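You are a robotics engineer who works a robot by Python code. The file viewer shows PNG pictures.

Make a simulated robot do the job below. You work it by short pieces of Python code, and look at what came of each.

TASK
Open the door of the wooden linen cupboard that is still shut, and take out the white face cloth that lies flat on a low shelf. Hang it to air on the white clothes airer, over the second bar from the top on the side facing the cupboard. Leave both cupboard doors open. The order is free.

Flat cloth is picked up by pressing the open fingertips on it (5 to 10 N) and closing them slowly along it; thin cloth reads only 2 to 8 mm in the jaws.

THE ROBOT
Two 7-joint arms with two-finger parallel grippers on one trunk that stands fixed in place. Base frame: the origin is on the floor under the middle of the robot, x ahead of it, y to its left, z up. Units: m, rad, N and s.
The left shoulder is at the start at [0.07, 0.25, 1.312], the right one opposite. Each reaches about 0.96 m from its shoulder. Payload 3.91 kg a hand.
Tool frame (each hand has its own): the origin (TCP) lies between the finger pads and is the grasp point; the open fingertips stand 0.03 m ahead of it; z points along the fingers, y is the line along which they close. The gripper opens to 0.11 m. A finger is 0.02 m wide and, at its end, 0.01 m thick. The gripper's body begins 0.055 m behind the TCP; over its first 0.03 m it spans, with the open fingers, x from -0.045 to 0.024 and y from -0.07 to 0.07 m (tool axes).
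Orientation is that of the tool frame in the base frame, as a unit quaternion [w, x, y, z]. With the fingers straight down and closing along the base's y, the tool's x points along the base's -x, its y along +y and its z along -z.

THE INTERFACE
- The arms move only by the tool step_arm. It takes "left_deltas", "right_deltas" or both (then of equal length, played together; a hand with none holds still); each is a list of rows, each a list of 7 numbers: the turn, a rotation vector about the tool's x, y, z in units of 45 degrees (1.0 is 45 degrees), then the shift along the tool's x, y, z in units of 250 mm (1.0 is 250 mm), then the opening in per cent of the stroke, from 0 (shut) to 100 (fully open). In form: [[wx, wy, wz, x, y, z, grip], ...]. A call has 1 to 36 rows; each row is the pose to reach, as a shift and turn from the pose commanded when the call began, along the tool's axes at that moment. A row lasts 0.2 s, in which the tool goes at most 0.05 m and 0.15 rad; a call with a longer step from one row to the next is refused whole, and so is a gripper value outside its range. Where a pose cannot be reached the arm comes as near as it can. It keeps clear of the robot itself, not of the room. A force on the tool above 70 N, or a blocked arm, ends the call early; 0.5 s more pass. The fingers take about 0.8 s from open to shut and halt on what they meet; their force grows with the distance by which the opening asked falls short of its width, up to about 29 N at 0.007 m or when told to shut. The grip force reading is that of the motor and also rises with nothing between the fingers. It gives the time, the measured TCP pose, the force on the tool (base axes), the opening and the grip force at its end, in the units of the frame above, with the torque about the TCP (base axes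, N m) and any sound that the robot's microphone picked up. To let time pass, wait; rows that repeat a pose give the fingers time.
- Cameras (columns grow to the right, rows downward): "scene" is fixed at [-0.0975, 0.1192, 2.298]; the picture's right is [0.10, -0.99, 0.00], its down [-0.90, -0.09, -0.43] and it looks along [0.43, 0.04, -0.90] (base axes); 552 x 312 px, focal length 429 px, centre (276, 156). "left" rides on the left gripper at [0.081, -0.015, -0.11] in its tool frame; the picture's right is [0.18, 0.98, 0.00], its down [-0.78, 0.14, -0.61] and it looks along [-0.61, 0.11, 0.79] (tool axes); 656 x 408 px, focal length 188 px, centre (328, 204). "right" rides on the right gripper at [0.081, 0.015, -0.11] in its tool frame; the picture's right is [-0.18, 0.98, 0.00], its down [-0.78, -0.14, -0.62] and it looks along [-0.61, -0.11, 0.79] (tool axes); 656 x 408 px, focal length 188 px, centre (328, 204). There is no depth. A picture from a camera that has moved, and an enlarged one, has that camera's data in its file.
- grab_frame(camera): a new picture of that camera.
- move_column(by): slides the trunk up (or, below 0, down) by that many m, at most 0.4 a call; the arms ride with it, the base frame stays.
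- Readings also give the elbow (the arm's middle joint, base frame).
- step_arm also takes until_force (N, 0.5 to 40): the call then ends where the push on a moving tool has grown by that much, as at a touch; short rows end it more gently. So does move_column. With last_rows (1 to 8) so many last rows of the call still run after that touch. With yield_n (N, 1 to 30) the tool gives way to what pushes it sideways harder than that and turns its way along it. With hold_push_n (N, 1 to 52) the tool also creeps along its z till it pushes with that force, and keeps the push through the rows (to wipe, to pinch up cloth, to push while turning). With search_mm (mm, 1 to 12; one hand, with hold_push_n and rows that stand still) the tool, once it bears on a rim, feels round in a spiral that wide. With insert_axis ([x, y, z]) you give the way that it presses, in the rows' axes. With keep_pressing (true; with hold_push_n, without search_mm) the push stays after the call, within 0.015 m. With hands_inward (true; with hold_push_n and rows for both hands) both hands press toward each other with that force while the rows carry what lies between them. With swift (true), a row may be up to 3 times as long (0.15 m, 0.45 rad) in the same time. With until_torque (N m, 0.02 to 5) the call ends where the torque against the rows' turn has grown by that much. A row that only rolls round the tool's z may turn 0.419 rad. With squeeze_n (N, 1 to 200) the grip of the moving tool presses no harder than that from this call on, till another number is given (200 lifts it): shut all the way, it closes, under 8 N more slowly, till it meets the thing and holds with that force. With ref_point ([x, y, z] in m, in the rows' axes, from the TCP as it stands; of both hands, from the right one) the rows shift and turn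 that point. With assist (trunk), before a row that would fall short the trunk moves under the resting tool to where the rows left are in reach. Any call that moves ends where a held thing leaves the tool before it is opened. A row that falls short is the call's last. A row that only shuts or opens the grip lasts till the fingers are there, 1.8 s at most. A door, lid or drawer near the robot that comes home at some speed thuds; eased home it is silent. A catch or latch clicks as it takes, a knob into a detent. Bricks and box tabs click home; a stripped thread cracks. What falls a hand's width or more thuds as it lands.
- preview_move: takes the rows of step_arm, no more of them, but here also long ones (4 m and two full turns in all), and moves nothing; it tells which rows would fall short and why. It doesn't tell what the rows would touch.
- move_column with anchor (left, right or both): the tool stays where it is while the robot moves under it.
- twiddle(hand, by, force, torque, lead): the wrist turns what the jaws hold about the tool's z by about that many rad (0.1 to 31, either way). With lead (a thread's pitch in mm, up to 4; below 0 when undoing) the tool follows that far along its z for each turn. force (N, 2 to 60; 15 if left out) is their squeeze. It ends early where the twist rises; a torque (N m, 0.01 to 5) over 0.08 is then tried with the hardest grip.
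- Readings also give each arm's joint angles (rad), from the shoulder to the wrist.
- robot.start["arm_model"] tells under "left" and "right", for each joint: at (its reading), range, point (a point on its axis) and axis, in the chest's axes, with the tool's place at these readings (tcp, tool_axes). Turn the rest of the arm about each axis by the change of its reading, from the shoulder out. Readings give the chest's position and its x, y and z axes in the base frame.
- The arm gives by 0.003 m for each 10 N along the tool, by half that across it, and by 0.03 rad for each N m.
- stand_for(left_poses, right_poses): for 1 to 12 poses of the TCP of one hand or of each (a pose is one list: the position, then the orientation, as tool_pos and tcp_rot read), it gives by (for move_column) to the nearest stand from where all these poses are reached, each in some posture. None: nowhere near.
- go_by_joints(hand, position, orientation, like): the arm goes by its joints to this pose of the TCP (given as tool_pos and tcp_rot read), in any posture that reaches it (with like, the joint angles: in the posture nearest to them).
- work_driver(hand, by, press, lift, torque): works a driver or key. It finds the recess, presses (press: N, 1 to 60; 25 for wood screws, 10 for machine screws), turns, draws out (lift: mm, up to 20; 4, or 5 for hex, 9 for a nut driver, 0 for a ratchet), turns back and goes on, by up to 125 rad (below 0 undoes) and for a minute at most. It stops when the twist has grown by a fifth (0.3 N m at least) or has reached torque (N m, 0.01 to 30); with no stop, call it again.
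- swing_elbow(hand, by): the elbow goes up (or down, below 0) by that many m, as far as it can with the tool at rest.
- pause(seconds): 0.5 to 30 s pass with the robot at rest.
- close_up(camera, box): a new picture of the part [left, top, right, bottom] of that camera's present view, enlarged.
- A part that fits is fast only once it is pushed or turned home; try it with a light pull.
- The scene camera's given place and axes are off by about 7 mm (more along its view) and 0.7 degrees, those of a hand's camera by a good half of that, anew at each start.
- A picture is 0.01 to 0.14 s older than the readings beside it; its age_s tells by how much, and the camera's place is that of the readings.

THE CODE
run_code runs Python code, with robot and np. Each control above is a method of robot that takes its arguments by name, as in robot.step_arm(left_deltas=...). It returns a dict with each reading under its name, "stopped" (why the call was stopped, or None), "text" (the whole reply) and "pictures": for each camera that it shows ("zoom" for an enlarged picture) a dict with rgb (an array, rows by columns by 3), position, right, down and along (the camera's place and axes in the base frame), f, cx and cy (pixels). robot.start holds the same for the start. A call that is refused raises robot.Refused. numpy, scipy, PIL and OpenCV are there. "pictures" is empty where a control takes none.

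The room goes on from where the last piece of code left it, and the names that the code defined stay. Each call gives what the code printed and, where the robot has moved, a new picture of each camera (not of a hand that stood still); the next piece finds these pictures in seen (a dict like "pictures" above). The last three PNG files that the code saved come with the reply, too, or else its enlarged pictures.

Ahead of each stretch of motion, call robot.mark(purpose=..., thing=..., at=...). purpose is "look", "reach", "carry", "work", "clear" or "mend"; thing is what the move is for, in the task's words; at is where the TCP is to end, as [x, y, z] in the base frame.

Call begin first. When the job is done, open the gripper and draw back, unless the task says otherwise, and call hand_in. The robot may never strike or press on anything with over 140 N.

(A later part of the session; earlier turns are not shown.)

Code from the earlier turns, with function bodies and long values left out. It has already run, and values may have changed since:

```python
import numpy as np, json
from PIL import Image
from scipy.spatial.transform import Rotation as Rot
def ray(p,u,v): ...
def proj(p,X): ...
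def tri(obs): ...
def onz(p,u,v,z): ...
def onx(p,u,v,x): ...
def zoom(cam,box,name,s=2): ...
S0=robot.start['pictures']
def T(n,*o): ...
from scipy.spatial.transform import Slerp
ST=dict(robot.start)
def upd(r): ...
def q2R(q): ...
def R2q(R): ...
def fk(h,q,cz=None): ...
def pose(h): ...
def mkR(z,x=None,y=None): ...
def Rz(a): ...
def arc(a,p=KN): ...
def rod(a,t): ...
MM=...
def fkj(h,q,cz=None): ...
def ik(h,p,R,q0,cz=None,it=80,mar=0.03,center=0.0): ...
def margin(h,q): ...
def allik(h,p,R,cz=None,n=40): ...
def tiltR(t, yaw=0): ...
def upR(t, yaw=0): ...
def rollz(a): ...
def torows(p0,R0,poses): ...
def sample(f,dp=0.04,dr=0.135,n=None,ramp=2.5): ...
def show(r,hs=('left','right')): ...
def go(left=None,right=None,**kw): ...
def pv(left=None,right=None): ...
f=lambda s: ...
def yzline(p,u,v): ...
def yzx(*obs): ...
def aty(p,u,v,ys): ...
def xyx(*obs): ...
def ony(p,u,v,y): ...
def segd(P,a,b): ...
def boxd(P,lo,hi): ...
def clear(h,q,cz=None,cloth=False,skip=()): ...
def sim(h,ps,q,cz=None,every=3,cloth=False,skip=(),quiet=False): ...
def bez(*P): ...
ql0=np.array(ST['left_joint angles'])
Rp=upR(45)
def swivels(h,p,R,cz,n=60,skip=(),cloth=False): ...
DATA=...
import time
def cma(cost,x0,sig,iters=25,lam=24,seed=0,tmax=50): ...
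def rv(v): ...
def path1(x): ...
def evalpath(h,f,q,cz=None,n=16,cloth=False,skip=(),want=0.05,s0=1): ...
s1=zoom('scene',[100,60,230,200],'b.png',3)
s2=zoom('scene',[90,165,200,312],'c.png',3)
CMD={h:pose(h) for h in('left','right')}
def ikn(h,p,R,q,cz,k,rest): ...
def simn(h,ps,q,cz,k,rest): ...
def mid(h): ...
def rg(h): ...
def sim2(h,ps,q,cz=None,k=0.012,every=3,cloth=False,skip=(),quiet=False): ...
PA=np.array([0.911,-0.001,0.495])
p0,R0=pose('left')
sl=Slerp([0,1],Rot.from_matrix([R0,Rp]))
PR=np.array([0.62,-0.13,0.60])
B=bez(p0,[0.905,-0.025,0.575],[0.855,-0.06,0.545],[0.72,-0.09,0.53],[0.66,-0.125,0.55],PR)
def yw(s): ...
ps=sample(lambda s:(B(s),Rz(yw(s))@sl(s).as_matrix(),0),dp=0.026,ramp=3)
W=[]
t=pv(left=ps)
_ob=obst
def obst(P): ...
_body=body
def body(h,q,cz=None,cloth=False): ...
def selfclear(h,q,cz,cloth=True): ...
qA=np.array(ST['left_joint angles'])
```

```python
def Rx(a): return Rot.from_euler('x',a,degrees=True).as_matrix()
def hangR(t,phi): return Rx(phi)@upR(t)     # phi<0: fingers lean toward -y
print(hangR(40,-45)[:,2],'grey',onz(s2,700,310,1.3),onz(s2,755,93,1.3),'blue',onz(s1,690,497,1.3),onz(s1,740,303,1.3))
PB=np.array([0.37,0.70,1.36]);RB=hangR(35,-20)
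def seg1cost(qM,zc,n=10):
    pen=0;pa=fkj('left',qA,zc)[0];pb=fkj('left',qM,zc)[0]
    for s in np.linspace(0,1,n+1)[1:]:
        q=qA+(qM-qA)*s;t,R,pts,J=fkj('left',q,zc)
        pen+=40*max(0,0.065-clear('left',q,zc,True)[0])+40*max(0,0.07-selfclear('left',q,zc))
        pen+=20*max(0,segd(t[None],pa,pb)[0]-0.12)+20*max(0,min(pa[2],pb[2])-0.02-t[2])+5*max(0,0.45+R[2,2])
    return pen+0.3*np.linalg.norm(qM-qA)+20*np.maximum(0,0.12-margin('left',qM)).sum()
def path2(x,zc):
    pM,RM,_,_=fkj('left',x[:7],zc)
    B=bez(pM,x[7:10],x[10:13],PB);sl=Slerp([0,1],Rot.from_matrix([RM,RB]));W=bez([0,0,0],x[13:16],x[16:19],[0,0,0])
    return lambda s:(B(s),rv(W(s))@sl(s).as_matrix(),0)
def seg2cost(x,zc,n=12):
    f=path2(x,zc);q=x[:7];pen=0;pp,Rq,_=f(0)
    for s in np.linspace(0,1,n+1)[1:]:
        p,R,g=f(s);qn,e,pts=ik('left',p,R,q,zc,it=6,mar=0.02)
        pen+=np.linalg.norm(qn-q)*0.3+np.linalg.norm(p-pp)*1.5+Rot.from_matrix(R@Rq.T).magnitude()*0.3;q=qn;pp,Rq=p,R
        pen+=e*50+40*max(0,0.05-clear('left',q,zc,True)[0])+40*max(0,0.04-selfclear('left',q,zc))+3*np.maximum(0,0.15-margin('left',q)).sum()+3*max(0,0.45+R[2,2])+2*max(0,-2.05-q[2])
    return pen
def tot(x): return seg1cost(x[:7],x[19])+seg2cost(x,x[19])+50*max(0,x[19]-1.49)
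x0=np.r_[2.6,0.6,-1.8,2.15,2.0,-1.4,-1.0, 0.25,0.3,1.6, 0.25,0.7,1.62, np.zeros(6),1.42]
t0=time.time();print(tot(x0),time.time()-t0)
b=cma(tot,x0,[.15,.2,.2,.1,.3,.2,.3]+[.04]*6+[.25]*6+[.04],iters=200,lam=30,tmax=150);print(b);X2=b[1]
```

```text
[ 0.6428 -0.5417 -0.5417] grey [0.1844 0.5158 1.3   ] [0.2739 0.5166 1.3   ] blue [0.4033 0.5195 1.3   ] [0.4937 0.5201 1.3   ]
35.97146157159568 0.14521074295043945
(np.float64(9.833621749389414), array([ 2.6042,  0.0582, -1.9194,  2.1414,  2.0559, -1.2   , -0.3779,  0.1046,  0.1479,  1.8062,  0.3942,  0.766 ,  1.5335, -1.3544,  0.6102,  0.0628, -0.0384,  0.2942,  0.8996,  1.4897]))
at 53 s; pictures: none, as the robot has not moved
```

```python
np.set_printoptions(precision=3,suppress=True,linewidth=190)
def report(x):
    zc=x[19];qM=x[:7];print('zc',zc,seg1cost(qM,zc),seg2cost(x,zc))
    for s in np.linspace(0,1,6):
        q=qA+(qM-qA)*s;t,R,pts,J=fkj('left',q,zc);print(np.round(q,2),t,R[:,2],pts[3],clear('left',q,zc,True),round(selfclear('left',q,zc),3))
    q=qM
    for i,(p,R,g) in enumerate(sample(path2(x,zc))):
        q,e,pts=ik('left',p,R,q,zc,mar=0.01)
        if i%2==0:print(i,np.round(q,2),p,R[:,2],pts[3],round(e,3),clear('left',q,zc,True),round(selfclear('left',q,zc),3))
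    return q
report(X2)
```

```text
zc 1.4897463595092824 0.41064301444406776 9.422978734945346
[ 2.14 -0.17 -1.98  1.43  1.47 -1.43 -1.21] [ 0.618 -0.127  1.447] [ 0.655  0.261 -0.709] [0.4   0.163 1.696] (0.091, 'cloth', 'shelf') 0.194
[ 2.24 -0.12 -1.97  1.57  1.59 -1.39 -1.04] [ 0.571 -0.119  1.456] [ 0.612  0.215 -0.761] [0.383 0.181 1.728] (0.112, 'elbow', 'ldoor') 0.18
[ 2.33 -0.08 -1.96  1.71  1.7  -1.34 -0.88] [ 0.521 -0.104  1.463] [ 0.562  0.184 -0.806] [0.361 0.199 1.758] (0.101, 'elbow', 'ldoor') 0.165
[ 2.42 -0.03 -1.94  1.86  1.82 -1.29 -0.71] [ 0.469 -0.084  1.466] [ 0.507  0.169 -0.845] [0.336 0.216 1.786] (0.092, 'elbow', 'ldoor') 0.149
[ 2.51  0.01 -1.93  2.    1.94 -1.25 -0.54] [ 0.416 -0.057  1.465] [ 0.45   0.17  -0.877] [0.308 0.234 1.81 ] (0.089, 'elbow', 'ldoor') 0.128
[ 2.6   0.06 -1.92  2.14  2.06 -1.2  -0.38] [ 0.363 -0.025  1.461] [ 0.393  0.185 -0.901] [0.278 0.252 1.831] (0.095, 'elbow', 'ldoor') 0.093
0 [ 2.61  0.09 -1.91  2.16  2.07 -1.19 -0.38] [ 0.358 -0.022  1.467] [ 0.386  0.162 -0.908] [0.276 0.264 1.832] 0.0 (0.089, 'elbow', 'ldoor') 0.09
2 [ 2.64  0.32 -1.81  2.25  2.16 -1.17 -0.43] [0.325 0.007 1.512] [ 0.328 -0.011 -0.945] [0.257 0.354 1.828] 0.0 (0.068, 'elbow', 'ldoor') 0.068
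4 [ 2.67  0.61 -1.7   2.33  2.3  -1.19 -0.5 ] [0.291 0.057 1.562] [ 0.268 -0.201 -0.942] [0.223 0.462 1.792] 0.0 (0.116, 'fore', 'ldoor') 0.045
6 [ 2.7   0.91 -1.64  2.37  2.43 -1.28 -0.6 ] [0.267 0.121 1.599] [ 0.235 -0.334 -0.913] [0.181 0.551 1.728] 0.0 (0.144, 'fore', 'ldoor') 0.044
8 [ 2.72  1.17 -1.61  2.36  2.51 -1.45 -0.72] [0.256 0.196 1.621] [ 0.229 -0.403 -0.886] [0.139 0.609 1.651] 0.0 (0.113, 'cam', 'ldoor') 0.083
10 [ 2.73  1.38 -1.6   2.3   2.51 -1.65 -0.85] [0.256 0.274 1.627] [ 0.244 -0.418 -0.875] [0.106 0.637 1.579] 0.0 (0.106, 'cam', 'ldoor') 0.079
12 [ 2.72  1.54 -1.61  2.23  2.43 -1.84 -1.01] [0.265 0.352 1.621] [ 0.27  -0.393 -0.879] [0.081 0.648 1.521] 0.0 (0.071, 'cloth', 'ldoor') 0.087
14 [ 2.71  1.66 -1.63  2.14  2.29 -1.99 -1.24] [0.279 0.428 1.605] [ 0.302 -0.342 -0.89 ] [0.062 0.649 1.478] 0.0 (0.059, 'cloth', 'ldoor') 0.107
16 [ 2.16  1.76 -1.21  2.06  2.11 -1.98 -1.59] [0.297 0.5   1.58 ] [ 0.339 -0.274 -0.9  ] [0.015 0.645 1.465] 0.0 (0.078, 'cloth', 'cloths') 0.153
18 [ 2.13  1.84 -1.3   1.97  1.92 -1.93 -1.92] [0.318 0.568 1.547] [ 0.383 -0.201 -0.902] [-0.009  0.64   1.45 ] 0.0 (0.05, 'cloth', 'cloths') 0.191
20 [ 2.1   1.9  -1.41  1.89  1.76 -1.8  -2.27] [0.34  0.631 1.504] [ 0.437 -0.136 -0.889] [-0.029  0.634  1.439] 0.0 (0.064, 'cloth', 'cloths') 0.223
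22 [ 2.09  1.95 -1.55  1.8   1.69 -1.59 -2.65] [0.36  0.682 1.45 ] [ 0.506 -0.112 -0.855] [-0.047  0.627  1.426] 0.0 (0.075, 'upper', 'tubes') 0.262
24 [ 2.54  2.05 -1.91  1.74  1.57 -1.63 -2.99] [0.371 0.704 1.397] [ 0.561 -0.172 -0.81 ] [-0.022  0.613  1.351] 0.005 (0.018, 'upper', 'tubes') 0.271
26 [ 2.72  2.07 -2.1   1.82  1.55 -1.64 -2.99] [0.37  0.701 1.364] [ 0.574 -0.266 -0.774] [-0.029  0.618  1.371] 0.071 (-0.009, 'upper', 'tubes') 0.268
at 53 s; pictures: none, as the robot has not moved
```

```python
robot.mark(purpose='carry',thing='white face cloth',at=[0.623,-0.127,1.399])
r=upd(robot.move_column(by=0.4));show(r,['left'])
if r['stopped'] is None:
    r=upd(robot.move_column(by=0.4));show(r)
CMD={h:pose(h) for h in('left','right')}
p,R=pose('left');u,v=proj(S0['scene'],p);print(u,v)
o1=zoom('scene',[int(u-55),max(0,int(v-30)),int(u+45),int(v+45)],'a.png')
o2=zoom('left',[250,90,410,220],'b.png')
```

```text
t 58.6 stopped None
left tool_pos=[0.6233, -0.1276, 0.9974] tcp_rot=[-0.071, 0.908, 0.176, 0.373] force=[-0.7, -0.5, -0.6] wrist_torque=[-0.05, 0.0, -0.1] grip_width=0.0041 finger_force=29.4 joint angles=[2.147, -0.168, -1.983, 1.429, 1.47, -1.433, -1.206] elbow=[0.4025, 0.1642, 1.2495]
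chest [0.0034, -0.002, 1.0428] [-0.478, 0.462]
[]
t 63.8 stopped None
left tool_pos=[0.6227, -0.1296, 1.397] tcp_rot=[-0.071, 0.908, 0.176, 0.373] force=[-0.2, 0.7, 0.1] wrist_torque=[-0.01, -0.02, -0.11] grip_width=0.0041 finger_force=29.3 joint angles=[2.147, -0.168, -1.986, 1.431, 1.471, -1.431, -1.204] elbow=[0.4002, 0.1647, 1.6486]
right tool_pos=[0.4192, -0.571, 1.199] tcp_rot=[-0.303, 0.606, 0.685, 0.269] force=[0.0, 1.2, 0.9] wrist_torque=[-0.03, 0.01, 0.0] grip_width=0.1072 finger_force=0.0 joint angles=[0.915, 1.59, -1.225, 1.489, -0.728, 1.524, -1.951] elbow=[0.0845, -0.651, 1.4419]
chest [0.0039, -0.0048, 1.4433] [-0.878, 0.062]
[]
399.4880892684034 64.55748660866463
at 64 s; pictures: scene, right, left, a.png, b.png
```

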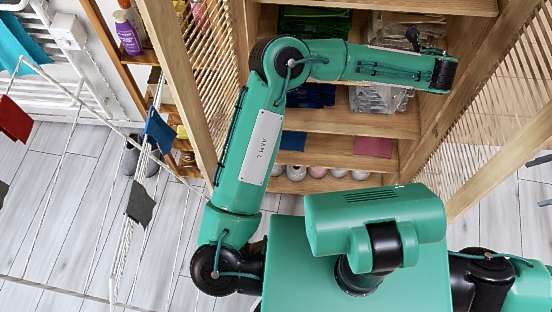

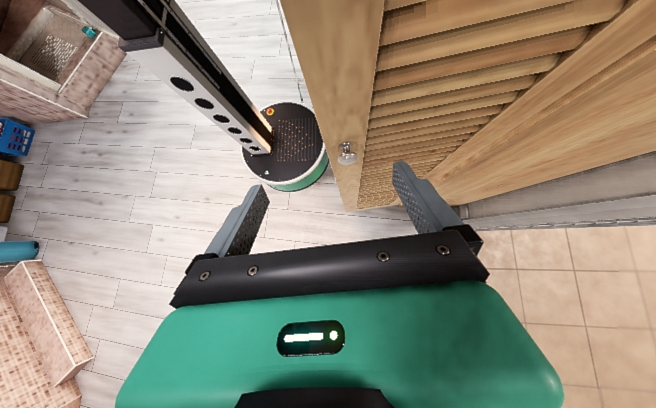

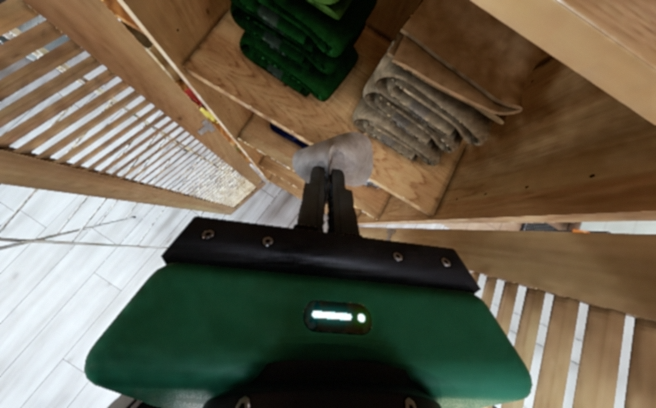

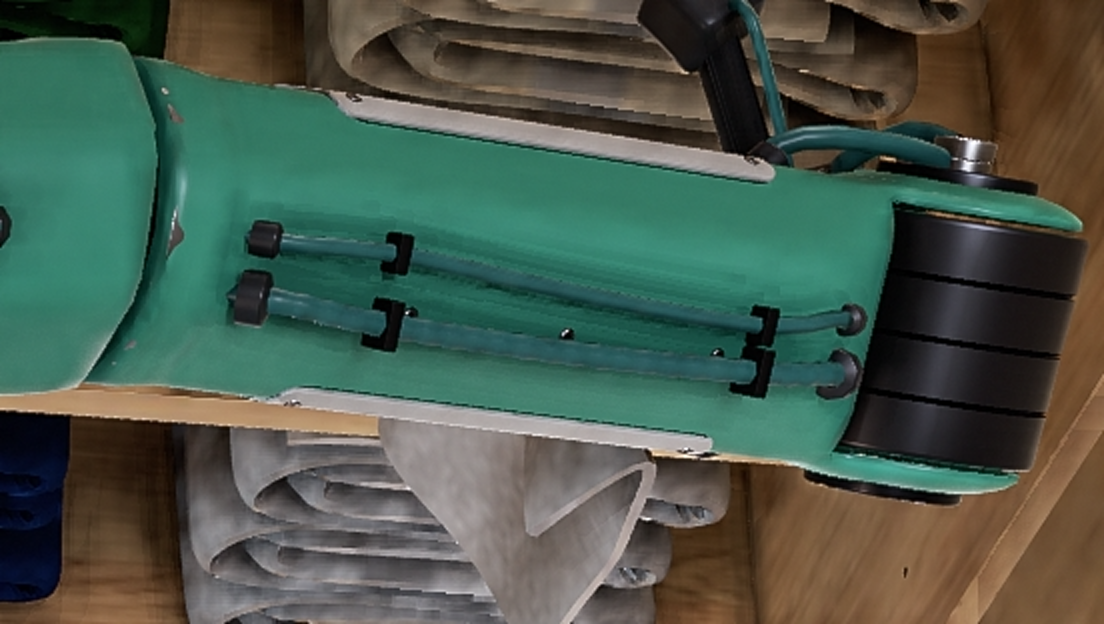

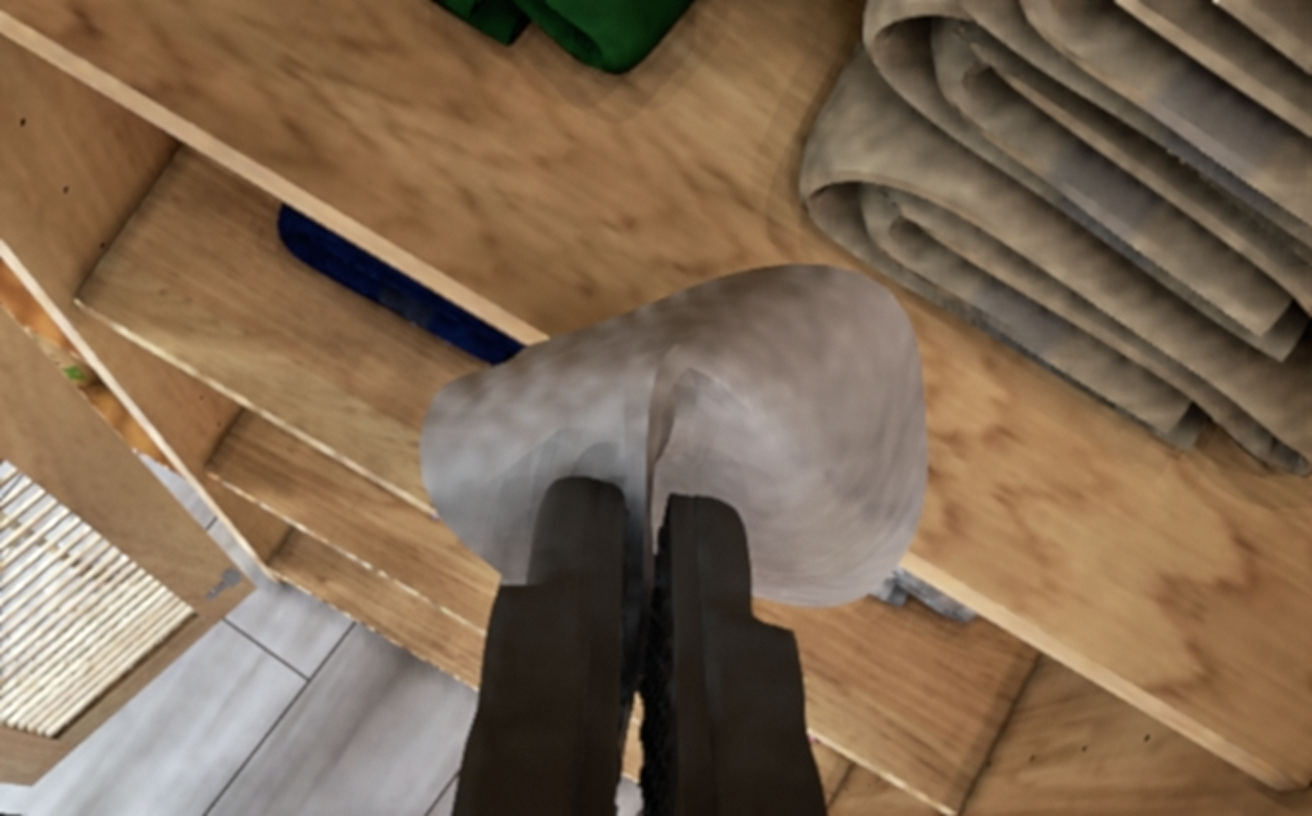

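```python
o3=zoom('scene',[350,70,440,130],'a.png')
class Cloth:
    def __init__(s,n=13,L=0.176,bend=0.05,mu=0.6):
        s.n=n;s.h=L/(n-1);g=np.arange(n)*s.h
        U,V=np.meshgrid(g-L/2,g,indexing='ij');s.U=U.ravel();s.V=V.ravel()
        s.x=np.stack([s.U,0.044-s.V,np.zeros(n*n)],1);s.v=np.zeros_like(s.x);s.w=np.ones(n*n);s.mu=mu
        I=np.arange(n*n).reshape(n,n);G=[]
        def add(a,b,k,uni=False):
            a=a.ravel();b=b.ravel();G.append((a,b,np.linalg.norm(s.x[a]-s.x[b],axis=1),k))
        for p in(0,1):
            add(I[p:-1:2],I[p+1::2],1);add(I[:,p:-1:2],I[:,p+1::2],1)
            add(I[p:-1:2,:-1],I[p+1::2,1:],0.15);add(I[p:-1:2,1:],I[p+1::2,:-1],0.15)
        s.G=G;s.tr=[(I[:-2].ravel(),I[1:-1].ravel(),I[2:].ravel()),(I[:,:-2].ravel(),I[:,1:-1].ravel(),I[:,2:].ravel())];s.bend=bend
        s.pin=np.zeros(0,int);s.bar=None;s.floor=None
        d=np.hypot(s.U[:,None]-s.U,s.V[:,None]-s.V);s.far=np.triu(d>1.5*s.h);s.k=0;s.pairs=(np.zeros(0,int),)*2
    def step(s,pinpos=None,dt=0.001):
        s.v[:,2]-=9.81*dt;s.v*=1-4*dt;x0=s.x;x=x0+s.v*dt
        for a,b,c in s.tr:
            k=(x[a]-2*x[b]+x[c])*s.bend;x[a]-=k;x[c]-=k;x[b]+=2*k
        if pinpos is not None:x[s.pin]=pinpos
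        w=s.w
        for a,b,l,k in s.G:
            d=x[b]-x[a];n=np.sqrt((d*d).sum(1))+1e-12;c=(k*(n-l)/n/(w[a]+w[b]+1e-9))[:,None]*d
            x[a]+=w[a,None]*c;x[b]-=w[b,None]*c
        rc=0.7*s.h
        if s.k%10==0:
            D=((x[:,None]-x)**2).sum(2);s.pairs=np.nonzero((D<(1.8*rc)**2)&s.far)
        s.k+=1;a,b=s.pairs
        if len(a):
            d=x[b]-x[a];n=np.sqrt((d*d).sum(1))+1e-12;c=(0.3*np.minimum(0,n-rc)/n)[:,None]*d
            np.add.at(x,a,c*w[a,None]);np.add.at(x,b,-c*w[b,None])
        def contact(m,nrm,pen):
            x[m]+=nrm*pen[:,None];d=x[m]-x0[m];d-=nrm*(d*nrm).sum(1)[:,None];n=np.linalg.norm(d,axis=1)+1e-12
            x[m]-=d*np.minimum(1,s.mu*pen/n)[:,None]
        if s.bar is not None:
            d=x[:,1:]-s.bar;n=np.linalg.norm(d,axis=1);m=(n<0.0105)&(w>0)
            if m.any():contact(m,np.c_[np.zeros(m.sum()),d[m]/n[m,None]],0.0105-n[m])
        if s.floor is not None:
            m=(x[:,2]<s.floor)&(w>0)
            if m.any():contact(m,np.tile([0,0,1.],(m.sum(),1)),s.floor-x[m,2])
        s.v=(x-x0)/dt;s.x=x
    def run(s,T,f=None):
        N=int(T*1000)
        for i in range(N):s.step(None if f is None else f((i+1)/N))
from PIL import ImageDraw
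def draw(c,ctr,views=((1,2),(0,2),(0,1)),S=220,sc=900):
    im=Image.new('RGB',(S*len(views),S),'white');d=ImageDraw.Draw(im);n=c.n;X=(c.x-ctr).reshape(n,n,3)
    for k,(a,b) in enumerate(views):
        P=np.stack([S*k+S/2+X[...,a]*sc,S/2-X[...,b]*sc],-1)
        for i in range(n):
            d.line([tuple(p) for p in P[i]],fill='green' if i in(0,n-1) else 'gray');d.line([tuple(p) for p in P[:,i]],fill='red' if i==0 else 'blue' if i==n-1 else 'gray')
        if c.bar is not None and (a,b)==(1,2):
            u,v=S*k+S/2+(c.bar[0]-ctr[1])*sc,S/2-(c.bar[1]-ctr[2])*sc;d.ellipse([u-4,v-4,u+4,v+4],fill='black')
    return im
def picked(bend,mu=0.6,seed=0):
    c=Cloth(bend=bend,mu=mu);c.floor=0;n=c.n;I=np.arange(n*n).reshape(n,n);c.x[:,2]+=np.random.default_rng(seed).uniform(0,1e-3,n*n)
    c.pin=np.r_[I[6,1:6],I[5,3],I[7,3]];c.w[c.pin]=0;a=c.x[c.pin].copy();h=c.h
    def fold(s):
        th=s*1.4;k=np.array([2,1,0,-1,-2,0,0]);b=a.copy();b[:,1]=k*h*np.cos(th);b[:,2]=(2-abs(k))*h*np.sin(th);return b
    c.run(0.6,fold);c.loc=fold(1)
    c.run(0.8,lambda s:c.loc+np.array([0,0,0.2])*(3*s*s-2*s**3));c.floor=None;c.run(0.7,lambda s:c.loc+[0,0,0.2]);c.x[:,2]-=0.2
    return c
t0=time.time();CS=[picked(b) for b in(0.0003,0.001,0.004)];print(time.time()-t0)
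Image.fromarray(np.vstack([np.array(draw(c,np.array([0,0,-0.06]),S=300,sc=1400)) for c in CS])).save('b.png')
```

```text
9.051068305969238
at 68 s; pictures: a.png, b.png
```

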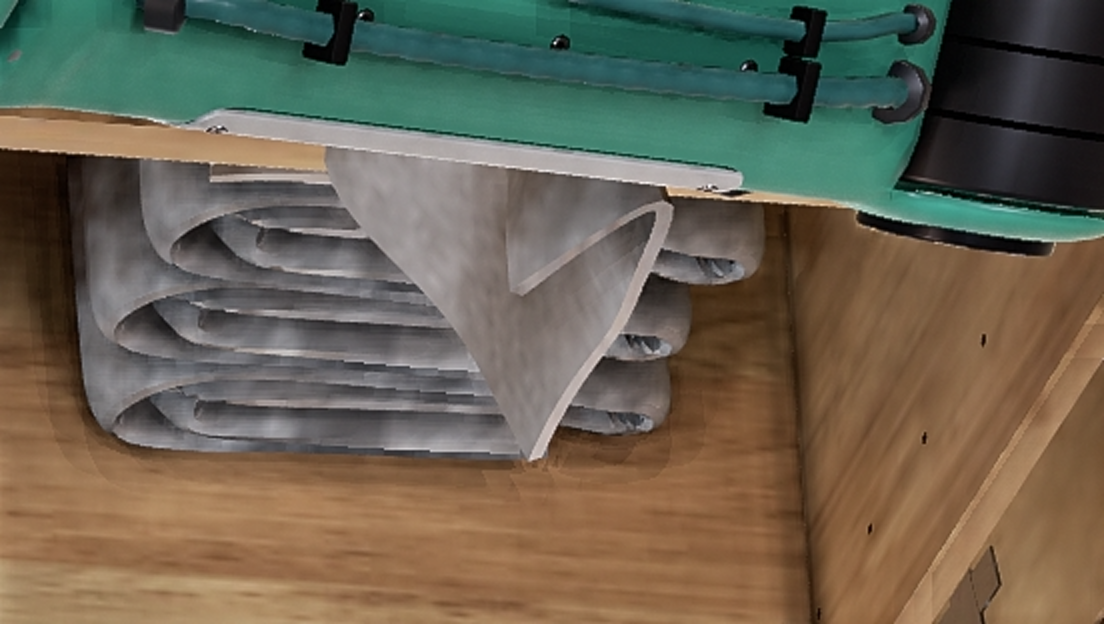

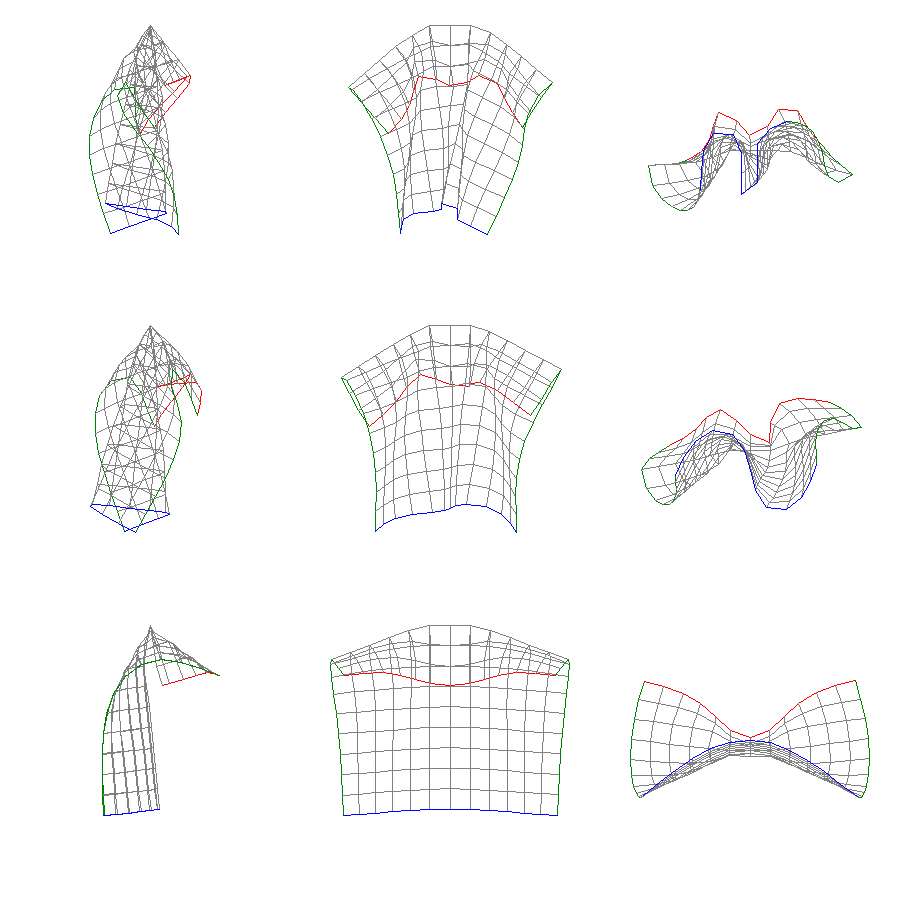

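```python
p,R=pose('left');tip=p+R@[-0.005,0,0.028];print('tip',tip)
for nm,(u,v) in dict(low=(535,462),near=(517,293),fold=(672,205),left=(328,160)).items():
    print(nm,[ (x,onx(o3,u,v,x-0.012)[1:]-tip[1:]) for x in(0.58,0.61,0.64)])
import copy
class Cloth2(Cloth):
    def __init__(s,**k):
        super().__init__(**k);s.G=[(a,b,l,1 if kk==1 else 0.5) for a,b,l,kk in s.G]
def picked2(bend,mu=0.6,seed=0):
    c=Cloth2(bend=bend,mu=mu);c.floor=0;n=c.n;I=np.arange(n*n).reshape(n,n);c.x[:,2]+=np.random.default_rng(seed).uniform(0,1e-3,n*n)
    c.pin=np.r_[I[6,2:5]];c.w[c.pin]=0;a=c.x[c.pin].copy();h=c.h
    def fold(s):
        th=s*1.3;k=np.array([1,0,-1]);b=a.copy();b[:,1]=k*h*np.cos(th);b[:,2]=(1-abs(k))*h*np.sin(th);return b
    c.run(0.4,fold);c.loc=fold(1)
    c.run(0.8,lambda s:c.loc+np.array([0,0,0.2])*(3*s*s-2*s**3));c.floor=None;c.run(0.9,lambda s:c.loc+[0,0,0.2]);c.x[:,2]-=0.2
    return c
CS=[picked2(b,seed=i) for i,b in enumerate((0.0001,0.0003,0.0008))]
Image.fromarray(np.vstack([np.array(draw(c,np.array([0,0,-0.06]),S=300,sc=1400)) for c in CS])).save('b.png')
```

```text
tip [ 0.638 -0.124  1.374]
low [(0.58, array([-0.027, -0.132])), (0.61, array([-0.04, -0.18])), (0.64, array([-0.052, -0.227]))]
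near [(0.58, array([-0.003, -0.051])), (0.61, array([-0.014, -0.095])), (0.64, array([-0.025, -0.139]))]
fold [(0.58, array([-0.031, -0.007])), (0.61, array([-0.043, -0.049])), (0.64, array([-0.055, -0.091]))]
left [(0.58, array([ 0.056, -0.   ])), (0.61, array([ 0.048, -0.042])), (0.64, array([ 0.039, -0.084]))]
at 68 s; pictures: b.png
```

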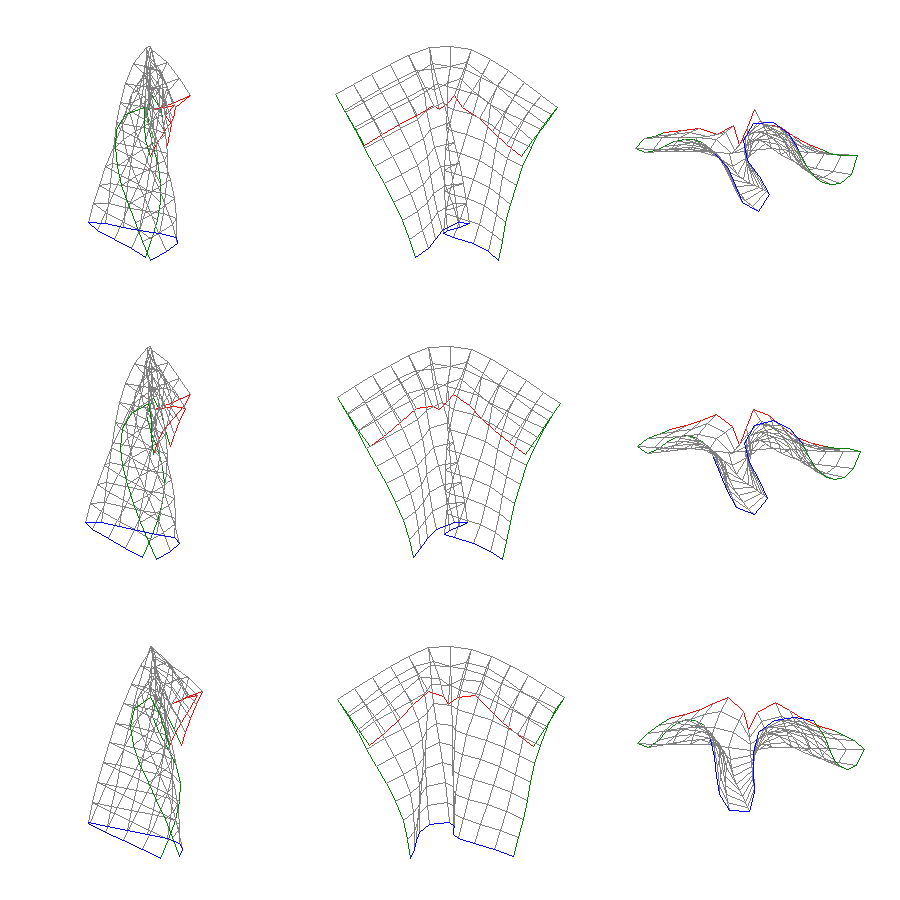

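```python
def drape(c0,sg,r,ang,mu=0.6,h=0.03):
    c=copy.deepcopy(c0);c.mu=mu;st=np.array([0,-sg*0.055,h+0.01]);c.x+=st;c.bar=np.zeros(2)
    en=np.array([0,sg*r*np.cos(np.radians(ang)),r*np.sin(np.radians(ang))])
    B=bez(st,[0,0,h],[0,en[1],h+0.005],en)
    c.run(1.1,lambda s:c.loc+B(3*s*s-2*s**3));c.run(0.2,lambda s:c.loc+en);held=copy.deepcopy(c)
    c.w[:]=1;c.pin=np.zeros(0,int);c.run(0.8)
    return held,c
ims=[];t0=time.time()
for sg in(1,-1):
    row=[]
    for r_ in(0.045,0.06,0.075,0.09):
        out=[]
        for c0 in(CS[0],CS[2]):
            held,c=drape(c0,sg,r_,-20 if sg==1 else 10,mu=0.5)
            out.append((round(float(c.x[:,2].mean()),3),round(float((c.x[:,1]*sg>0).mean()),2),round(float(np.ptp(c.x[:,0])),3)))
        print(sg,r_,out);row.append(np.vstack([np.array(draw(k,np.array([0,0,-0.04]),views=((1,2),(0,2)),S=190,sc=850)) for k in(held,c)]))
    ims.append(np.hstack(row))
Image.fromarray(np.vstack(ims)).save('b.png');print(time.time()-t0)
```

```text
1 0.045 [(-0.034, 0.51, 0.178), (-0.022, 0.5, 0.16)]
1 0.06 [(-0.023, 0.57, 0.16), (-0.026, 0.57, 0.168)]
1 0.075 [(-0.032, 0.67, 0.181), (-0.026, 0.62, 0.156)]
1 0.09 [(-0.042, 0.76, 0.181), (-0.053, 0.69, 0.169)]
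-1 0.045 [(-0.033, 0.54, 0.18), (-0.034, 0.61, 0.177)]
-1 0.06 [(-0.031, 0.59, 0.153), (-0.04, 0.68, 0.19)]
-1 0.075 [(-0.814, 0.65, 0.201), (-1.072, 0.62, 0.192)]
-1 0.09 [(-1.208, 0.67, 0.176), (-1.348, 0.98, 0.195)]
39.35125684738159
at 68 s; pictures: b.png
```

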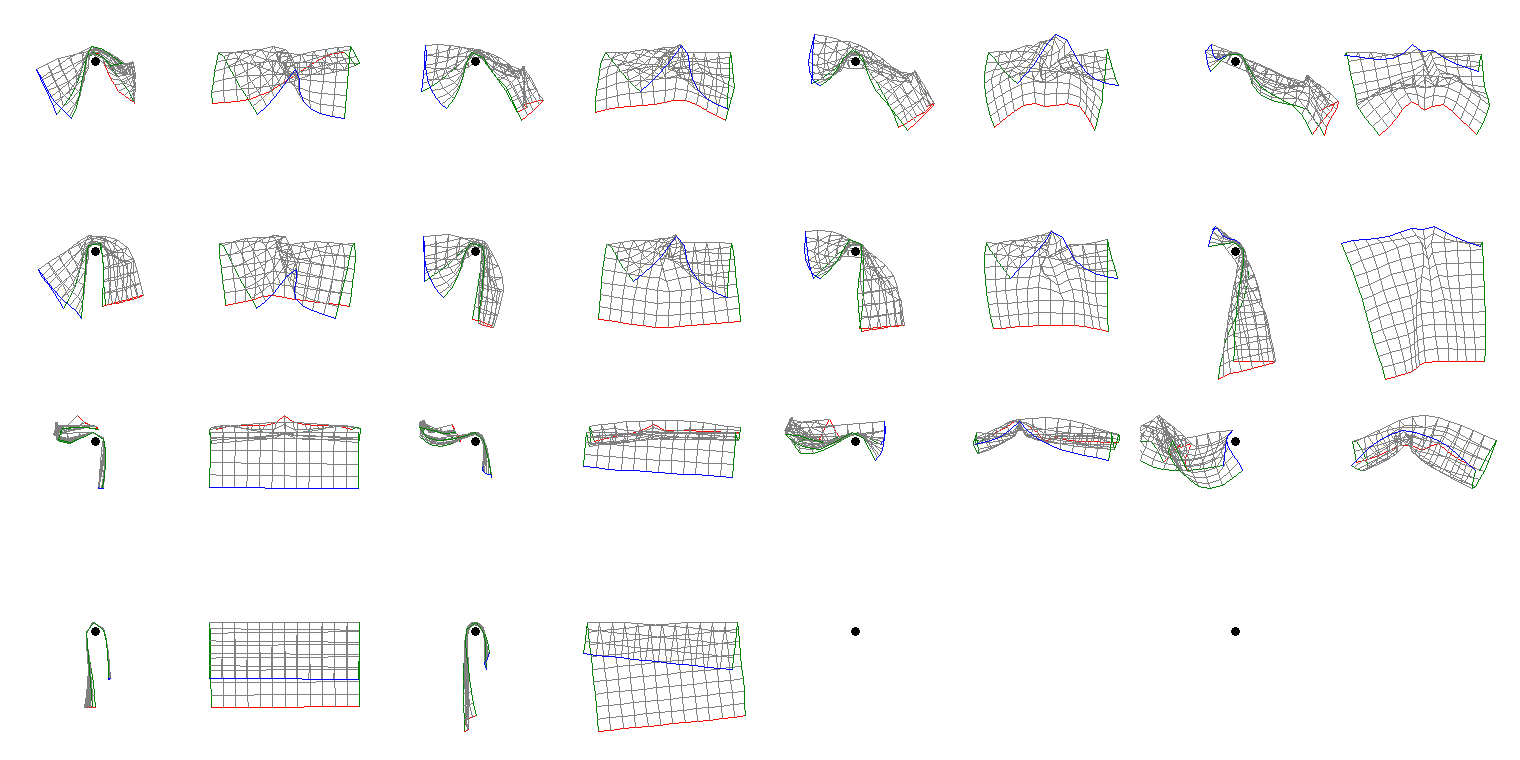

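```python
def picked3(bend,shear,seed,push):
    c=Cloth(bend=bend,mu=0.6);c.G=[(a,b,l,1 if kk==1 else shear) for a,b,l,kk in c.G]
    c.floor=0;n=c.n;I=np.arange(n*n).reshape(n,n);g=np.random.default_rng(seed);c.x[:,2]+=g.uniform(0,1e-3,n*n)
    c.pin=np.r_[I[6,1:6]];c.w[c.pin]=0;a=c.x[c.pin].copy();h=c.h
    def fold(s):
        th=s*1.3;k=np.array([2,1,0,-1,-2]);b=a.copy();b[:,1]=k*h*np.cos(th);b[:,2]=(2-abs(k))*h*np.sin(th);return b
    c.run(0.4,fold);c.loc=fold(1)
    c.run(0.5,lambda s:c.loc+np.array([0,0,0.2])*(3*s*s-2*s**3));c.floor=None
    for i in range(400):   # make the front wing collapse and bias the middle pleat
        m=(c.U>0.03)&(c.V<0.07);c.v[m]+=0.001*np.array([-25,0,-10]);c.v[(abs(c.U)<0.02)&(c.V>0.11),1]+=0.001*push;c.v[(abs(c.U)>0.06)&(c.V>0.11),1]-=0.0007*push;c.step(c.loc+[0,0,0.2])
    c.run(0.6,lambda s:c.loc+[0,0,0.2]);c.x[:,2]-=0.2
    return c
t0=time.time()
C3=[picked3(b,sh,i,pu) for i,(b,sh,pu) in enumerate([(0.0001,1,8),(0.0001,0.1,8),(0.0003,0.5,-8),(0.00005,0.3,-8)])]
ims=[]
for c0 in C3:
    row=[np.array(draw(c0,np.array([0,0,-0.05]),views=((0,2),(0,1)),S=150,sc=750))];out=[]
    for sg in(1,-1):
        for r_ in(0.03,0.045,0.06):
            held,c=drape(c0,sg,r_,10,mu=0.45,h=0.025)
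            out.append((sg,r_,round(float(c.x[:,2].mean()),3),round(float((c.x[:,1]*sg>0).mean()),2),round(float(np.ptp(c.x[:,0])),3)))
            if r_==0.045:row.append(np.array(draw(c,np.array([0,0,-0.04]),S=150,sc=750)))
    print(out);ims.append(np.hstack(row))
Image.fromarray(np.vstack(ims)).save('b.png');print(time.time()-t0)
```

```text
[(1, 0.03, -0.033, 0.5, 0.187), (1, 0.045, -0.035, 0.42, 0.179), (1, 0.06, -0.041, 0.69, 0.181), (-1, 0.03, -0.719, 0.15, 0.186), (-1, 0.045, -0.793, 0.81, 0.202), (-1, 0.06, -1.07, 0.8, 0.177)]
[(1, 0.03, -1.127, 0.08, 0.135), (1, 0.045, -0.02, 0.44, 0.155), (1, 0.06, -0.024, 0.6, 0.158), (-1, 0.03, -0.031, 0.56, 0.171), (-1, 0.045, -0.03, 0.66, 0.158), (-1, 0.06, -0.035, 0.58, 0.15)]
[(1, 0.03, -1.075, 0.1, 0.091), (1, 0.045, -0.004, 0.49, 0.101), (1, 0.06, -0.016, 0.6, 0.097), (-1, 0.03, -1.013, 0.07, 0.077), (-1, 0.045, -0.038, 0.69, 0.123), (-1, 0.06, -0.757, 0.8, 0.212)]
[(1, 0.03, -0.976, 0.13, 0.084), (1, 0.045, -0.008, 0.47, 0.096), (1, 0.06, 0.002, 0.53, 0.128), (-1, 0.03, -1.066, 0.05, 0.129), (-1, 0.045, 0.002, 0.47, 0.153), (-1, 0.06, -0.919, 0.99, 0.094)]
70.44828915596008
at 68 s; pictures: b.png
```

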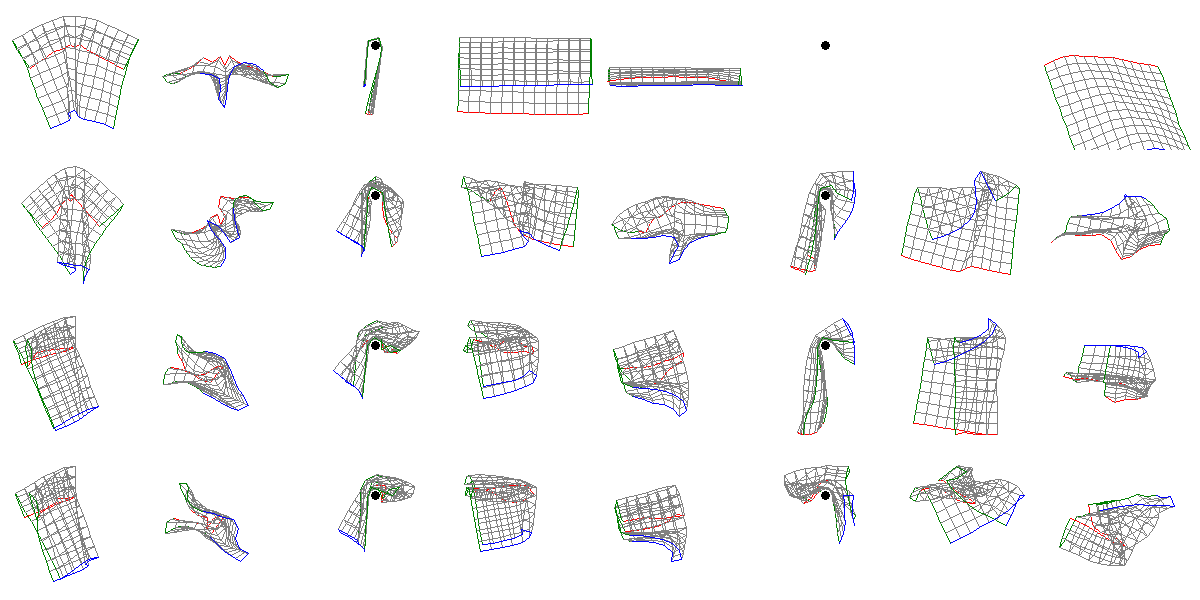

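```python
def hangC(t,phi,yaw=180): return Rx(phi)@Rz(yaw)@upR(t)
ZC=ST['chest position'][2];qA=np.array(ST['left_joint angles'])
print('final');R_=hangC(35,-20);swivels('left',np.array([0.28,0.54,1.07])-0.028*R_[:,2],R_,ZC,n=40)
print('above');R_=hangC(35,-10);swivels('left',np.array([0.28,0.68,1.22])-0.028*R_[:,2],R_,ZC,n=40,cloth=True)
```

```text
final
   [ 1.26  1.55 -1.82  1.73  1.87 -1.6  -0.02] el [0.093 0.645 1.432] (0.004, 'body', 'cloths')
   [ 0.41  1.55 -0.95  1.73  1.86 -1.62 -0.01] el [0.09  0.645 1.427] (0.004, 'body', 'cloths')
   [-0.98  2.4  -0.4   1.73  2.83 -0.95 -0.66] el [0.32  0.522 1.59 ] (0.004, 'body', 'cloths')
   [-0.9   2.23 -0.3   1.73  2.57 -1.03 -0.45] el [0.27  0.564 1.581] (0.004, 'body', 'cloths')
   [-0.35  1.23  0.11  1.73  1.59 -1.97  0.04] el [0.043 0.623 1.314] (-0.028, 'upper', 'tubes')
   [-0.81  1.65  0.19  1.73  1.93 -1.53 -0.04] el [0.107 0.644 1.454] (0.004, 'body', 'cloths')
   [ 0.9  -0.08  1.45  1.73 -1.58 -1.98 -1.86] el [0.384 0.233 1.197] (-0.046, 'fore', 'ldoor')
   [ 1.17 -0.08  1.72  1.73 -1.8  -1.69 -1.82] el [0.436 0.235 1.284] (-0.059, 'fore', 'ldoor')
   [-1.07  2.53 -0.48  1.73 -0.07  0.92  2.29] el [0.36  0.482 1.586] (-0.0, 'fore', 'cloths')
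   [-0.87  2.17 -0.26  1.73 -0.65  1.07  2.75] el [0.252 0.578 1.574] (0.004, 'body', 'cloths')
   [-0.77  1.92 -0.11  1.73 -0.95  1.27  2.96] el [0.178 0.622 1.529] (0.004, 'body', 'cloths')
   [ 1.01 -0.09  1.56  1.73  1.47  1.86  1.29] el [0.408 0.231 1.232] (-0.055, 'fore', 'ldoor')
   [1.68 0.15 2.24 1.73 0.81 1.16 1.6 ] el [0.462 0.321 1.473] (-0.056, 'fore', 'ldoor')
   [1.96 0.44 2.53 1.73 0.26 0.94 2.03] el [0.406 0.426 1.564] (-0.032, 'elbow', 'ldoor')
above
   [ 0.85  1.7  -1.08  1.56  1.74 -1.98 -0.18] el [0.049 0.645 1.475] (0.039, 'cloth', 'bar2')
   [ 0.24  1.8  -0.64  1.56  1.87 -1.83 -0.21] el [0.066 0.638 1.526] (0.039, 'cloth', 'bar2')
   [-0.28  2.1  -0.53  1.56  2.22 -1.49 -0.39] el [0.14  0.595 1.627] (0.039, 'cloth', 'bar2')
   [ 1.11  0.24  1.3   1.56 -1.77 -1.94 -1.95] el [0.416 0.36  1.279] (-0.069, 'elbow', 'ldoor')
   [ 1.84  0.27  1.93  1.56 -2.52 -1.29 -1.54] el [0.437 0.371 1.54 ] (-0.078, 'elbow', 'ldoor')
   [ 2.43  0.64  2.4   1.56  2.83 -1.18 -0.82] el [0.285 0.495 1.672] (0.039, 'cloth', 'bar2')
   [ 0.62  1.72 -0.89  1.56 -1.37  1.94  2.96] el [0.053 0.643 1.489] (0.039, 'cloth', 'bar2')
   [-0.75  2.53 -0.77  1.56 -0.25  1.17  2.27] el [0.298 0.486 1.67 ] (0.039, 'cloth', 'bar2')
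   [ 0.36  1.77 -0.71  1.56 -1.31  1.87  2.94] el [0.06  0.641 1.512] (0.039, 'cloth', 'bar2')
   [-0.57  2.37 -0.65  1.56 -0.54  1.26  2.49] el [0.234 0.532 1.671] (0.039, 'cloth', 'bar2')
   [1.08 0.25 1.28 1.56 1.4  1.97 1.18] el [0.411 0.362 1.27 ] (-0.07, 'elbow', 'ldoor')
   [2.07 0.38 2.12 1.56 0.29 1.18 1.84] el [0.395 0.409 1.61 ] (-0.047, 'elbow', 'ldoor')
   [ 2.44  0.65  2.41  1.56 -0.34  1.19  2.34] el [0.279 0.499 1.673] (0.039, 'cloth', 'bar2')
at 68 s; pictures: none, as the robot has not moved
```

```python
pI=np.array([0.6868,0.0027,0.5671]);BI=bez(pI,[0.77,-0.012,0.525],[0.88,-0.003,0.52],PA)
psI=sample(lambda s:(BI(s),Rp,46),dp=0.035,ramp=2)
BR=bez([0.9127,-0.0072,0.4708],[0.905,-0.025,0.575],[0.855,-0.06,0.545],[0.72,-0.09,0.53],[0.66,-0.125,0.55],PR)
psR=sample(lambda s:(BR(s),Rz(yw(s))@Rp,0),dp=0.026,ramp=3)
DATA=DATA[:4]+[('left',[2.393,-0.024,-2.491,1.684,1.478,-0.651,-1.401],psI,[1.691,-0.094,-2.054,0.572,1.475,-0.812,-2.267],0.643),
('left',[1.648,-0.117,-2.054,0.548,1.424,-0.791,-2.232],psR,[2.143,-0.168,-1.983,1.426,1.468,-1.433,-1.211],0.643)]
def barr(mask,th):
    mask=np.array(mask,float)
    def f(h,q):
        u=(q-mid(h))/rg(h);return -mask*np.sign(u)*np.maximum(0,abs(u)-th)*rg(h)
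    return f
def barm(mask,m0):
    mask=np.array(mask,float)
    def f(h,q): return mask*(np.maximum(0,MM[h]['lo']+m0-q)-np.maximum(0,q-MM[h]['hi']+m0))
    return f
for nm,rest in dict(j3=barr([0,0,1,0,0,0,0],.8),all=barr([1]*7,.8),prox=barr([1,1,1,1,0,0,0],.8),all7=barr([1]*7,.7),m3=barm([1]*7,.3),m5=barm([1]*7,.5)).items():
    for k in(0.1,0.3,0.8):
        print(nm,k,np.array([simn(h,ps,q,cz,k,rest)[2]-qe[2] for h,q,ps,qe,cz in DATA]))
```

```text
j3 0.1 [-0.008 -0.053 -0.073 -0.174 -0.227  0.006]
j3 0.3 [-0.008 -0.053 -0.073 -0.045 -0.094  0.022]
j3 0.8 [-0.008 -0.053 -0.073  0.099  0.027  0.04 ]
all 0.1 [-0.009 -0.117 -0.072 -0.171 -0.227  0.012]
all 0.3 [-0.134 -0.22  -0.07  -0.04  -0.094  0.036]
all 0.8 [-0.393 -0.361 -0.066  0.1    0.027  0.068]
prox 0.1 [-0.008 -0.053 -0.073 -0.171 -0.227  0.012]
prox 0.3 [-0.008 -0.053 -0.073 -0.04  -0.094  0.036]
prox 0.8 [-0.008 -0.053 -0.073  0.1    0.027  0.068]
all7 0.1 [-0.096 -0.14  -0.062 -0.067 -0.157  0.127]
all7 0.3 [-0.384 -0.259 -0.042  0.165  0.069  0.185]
all7 0.8 [-0.71  -0.333  0.008  0.356  0.255  0.143]
m3 0.1 [-0.009 -0.088 -0.073 -0.23  -0.275  0.001]
m3 0.3 [-0.009 -0.153 -0.073 -0.181 -0.216  0.015]
m3 0.8 [-0.15  -0.286 -0.073 -0.11  -0.152  0.045]
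m5 0.1 [-0.009 -0.111 -0.073 -0.163 -0.214  0.035]
m5 0.3 [-0.174 -0.207 -0.073 -0.043 -0.076  0.093]
m5 0.8 [-0.425 -0.357 -0.073  0.088  0.038  0.165]
at 68 s; pictures: none, as the robot has not moved
```

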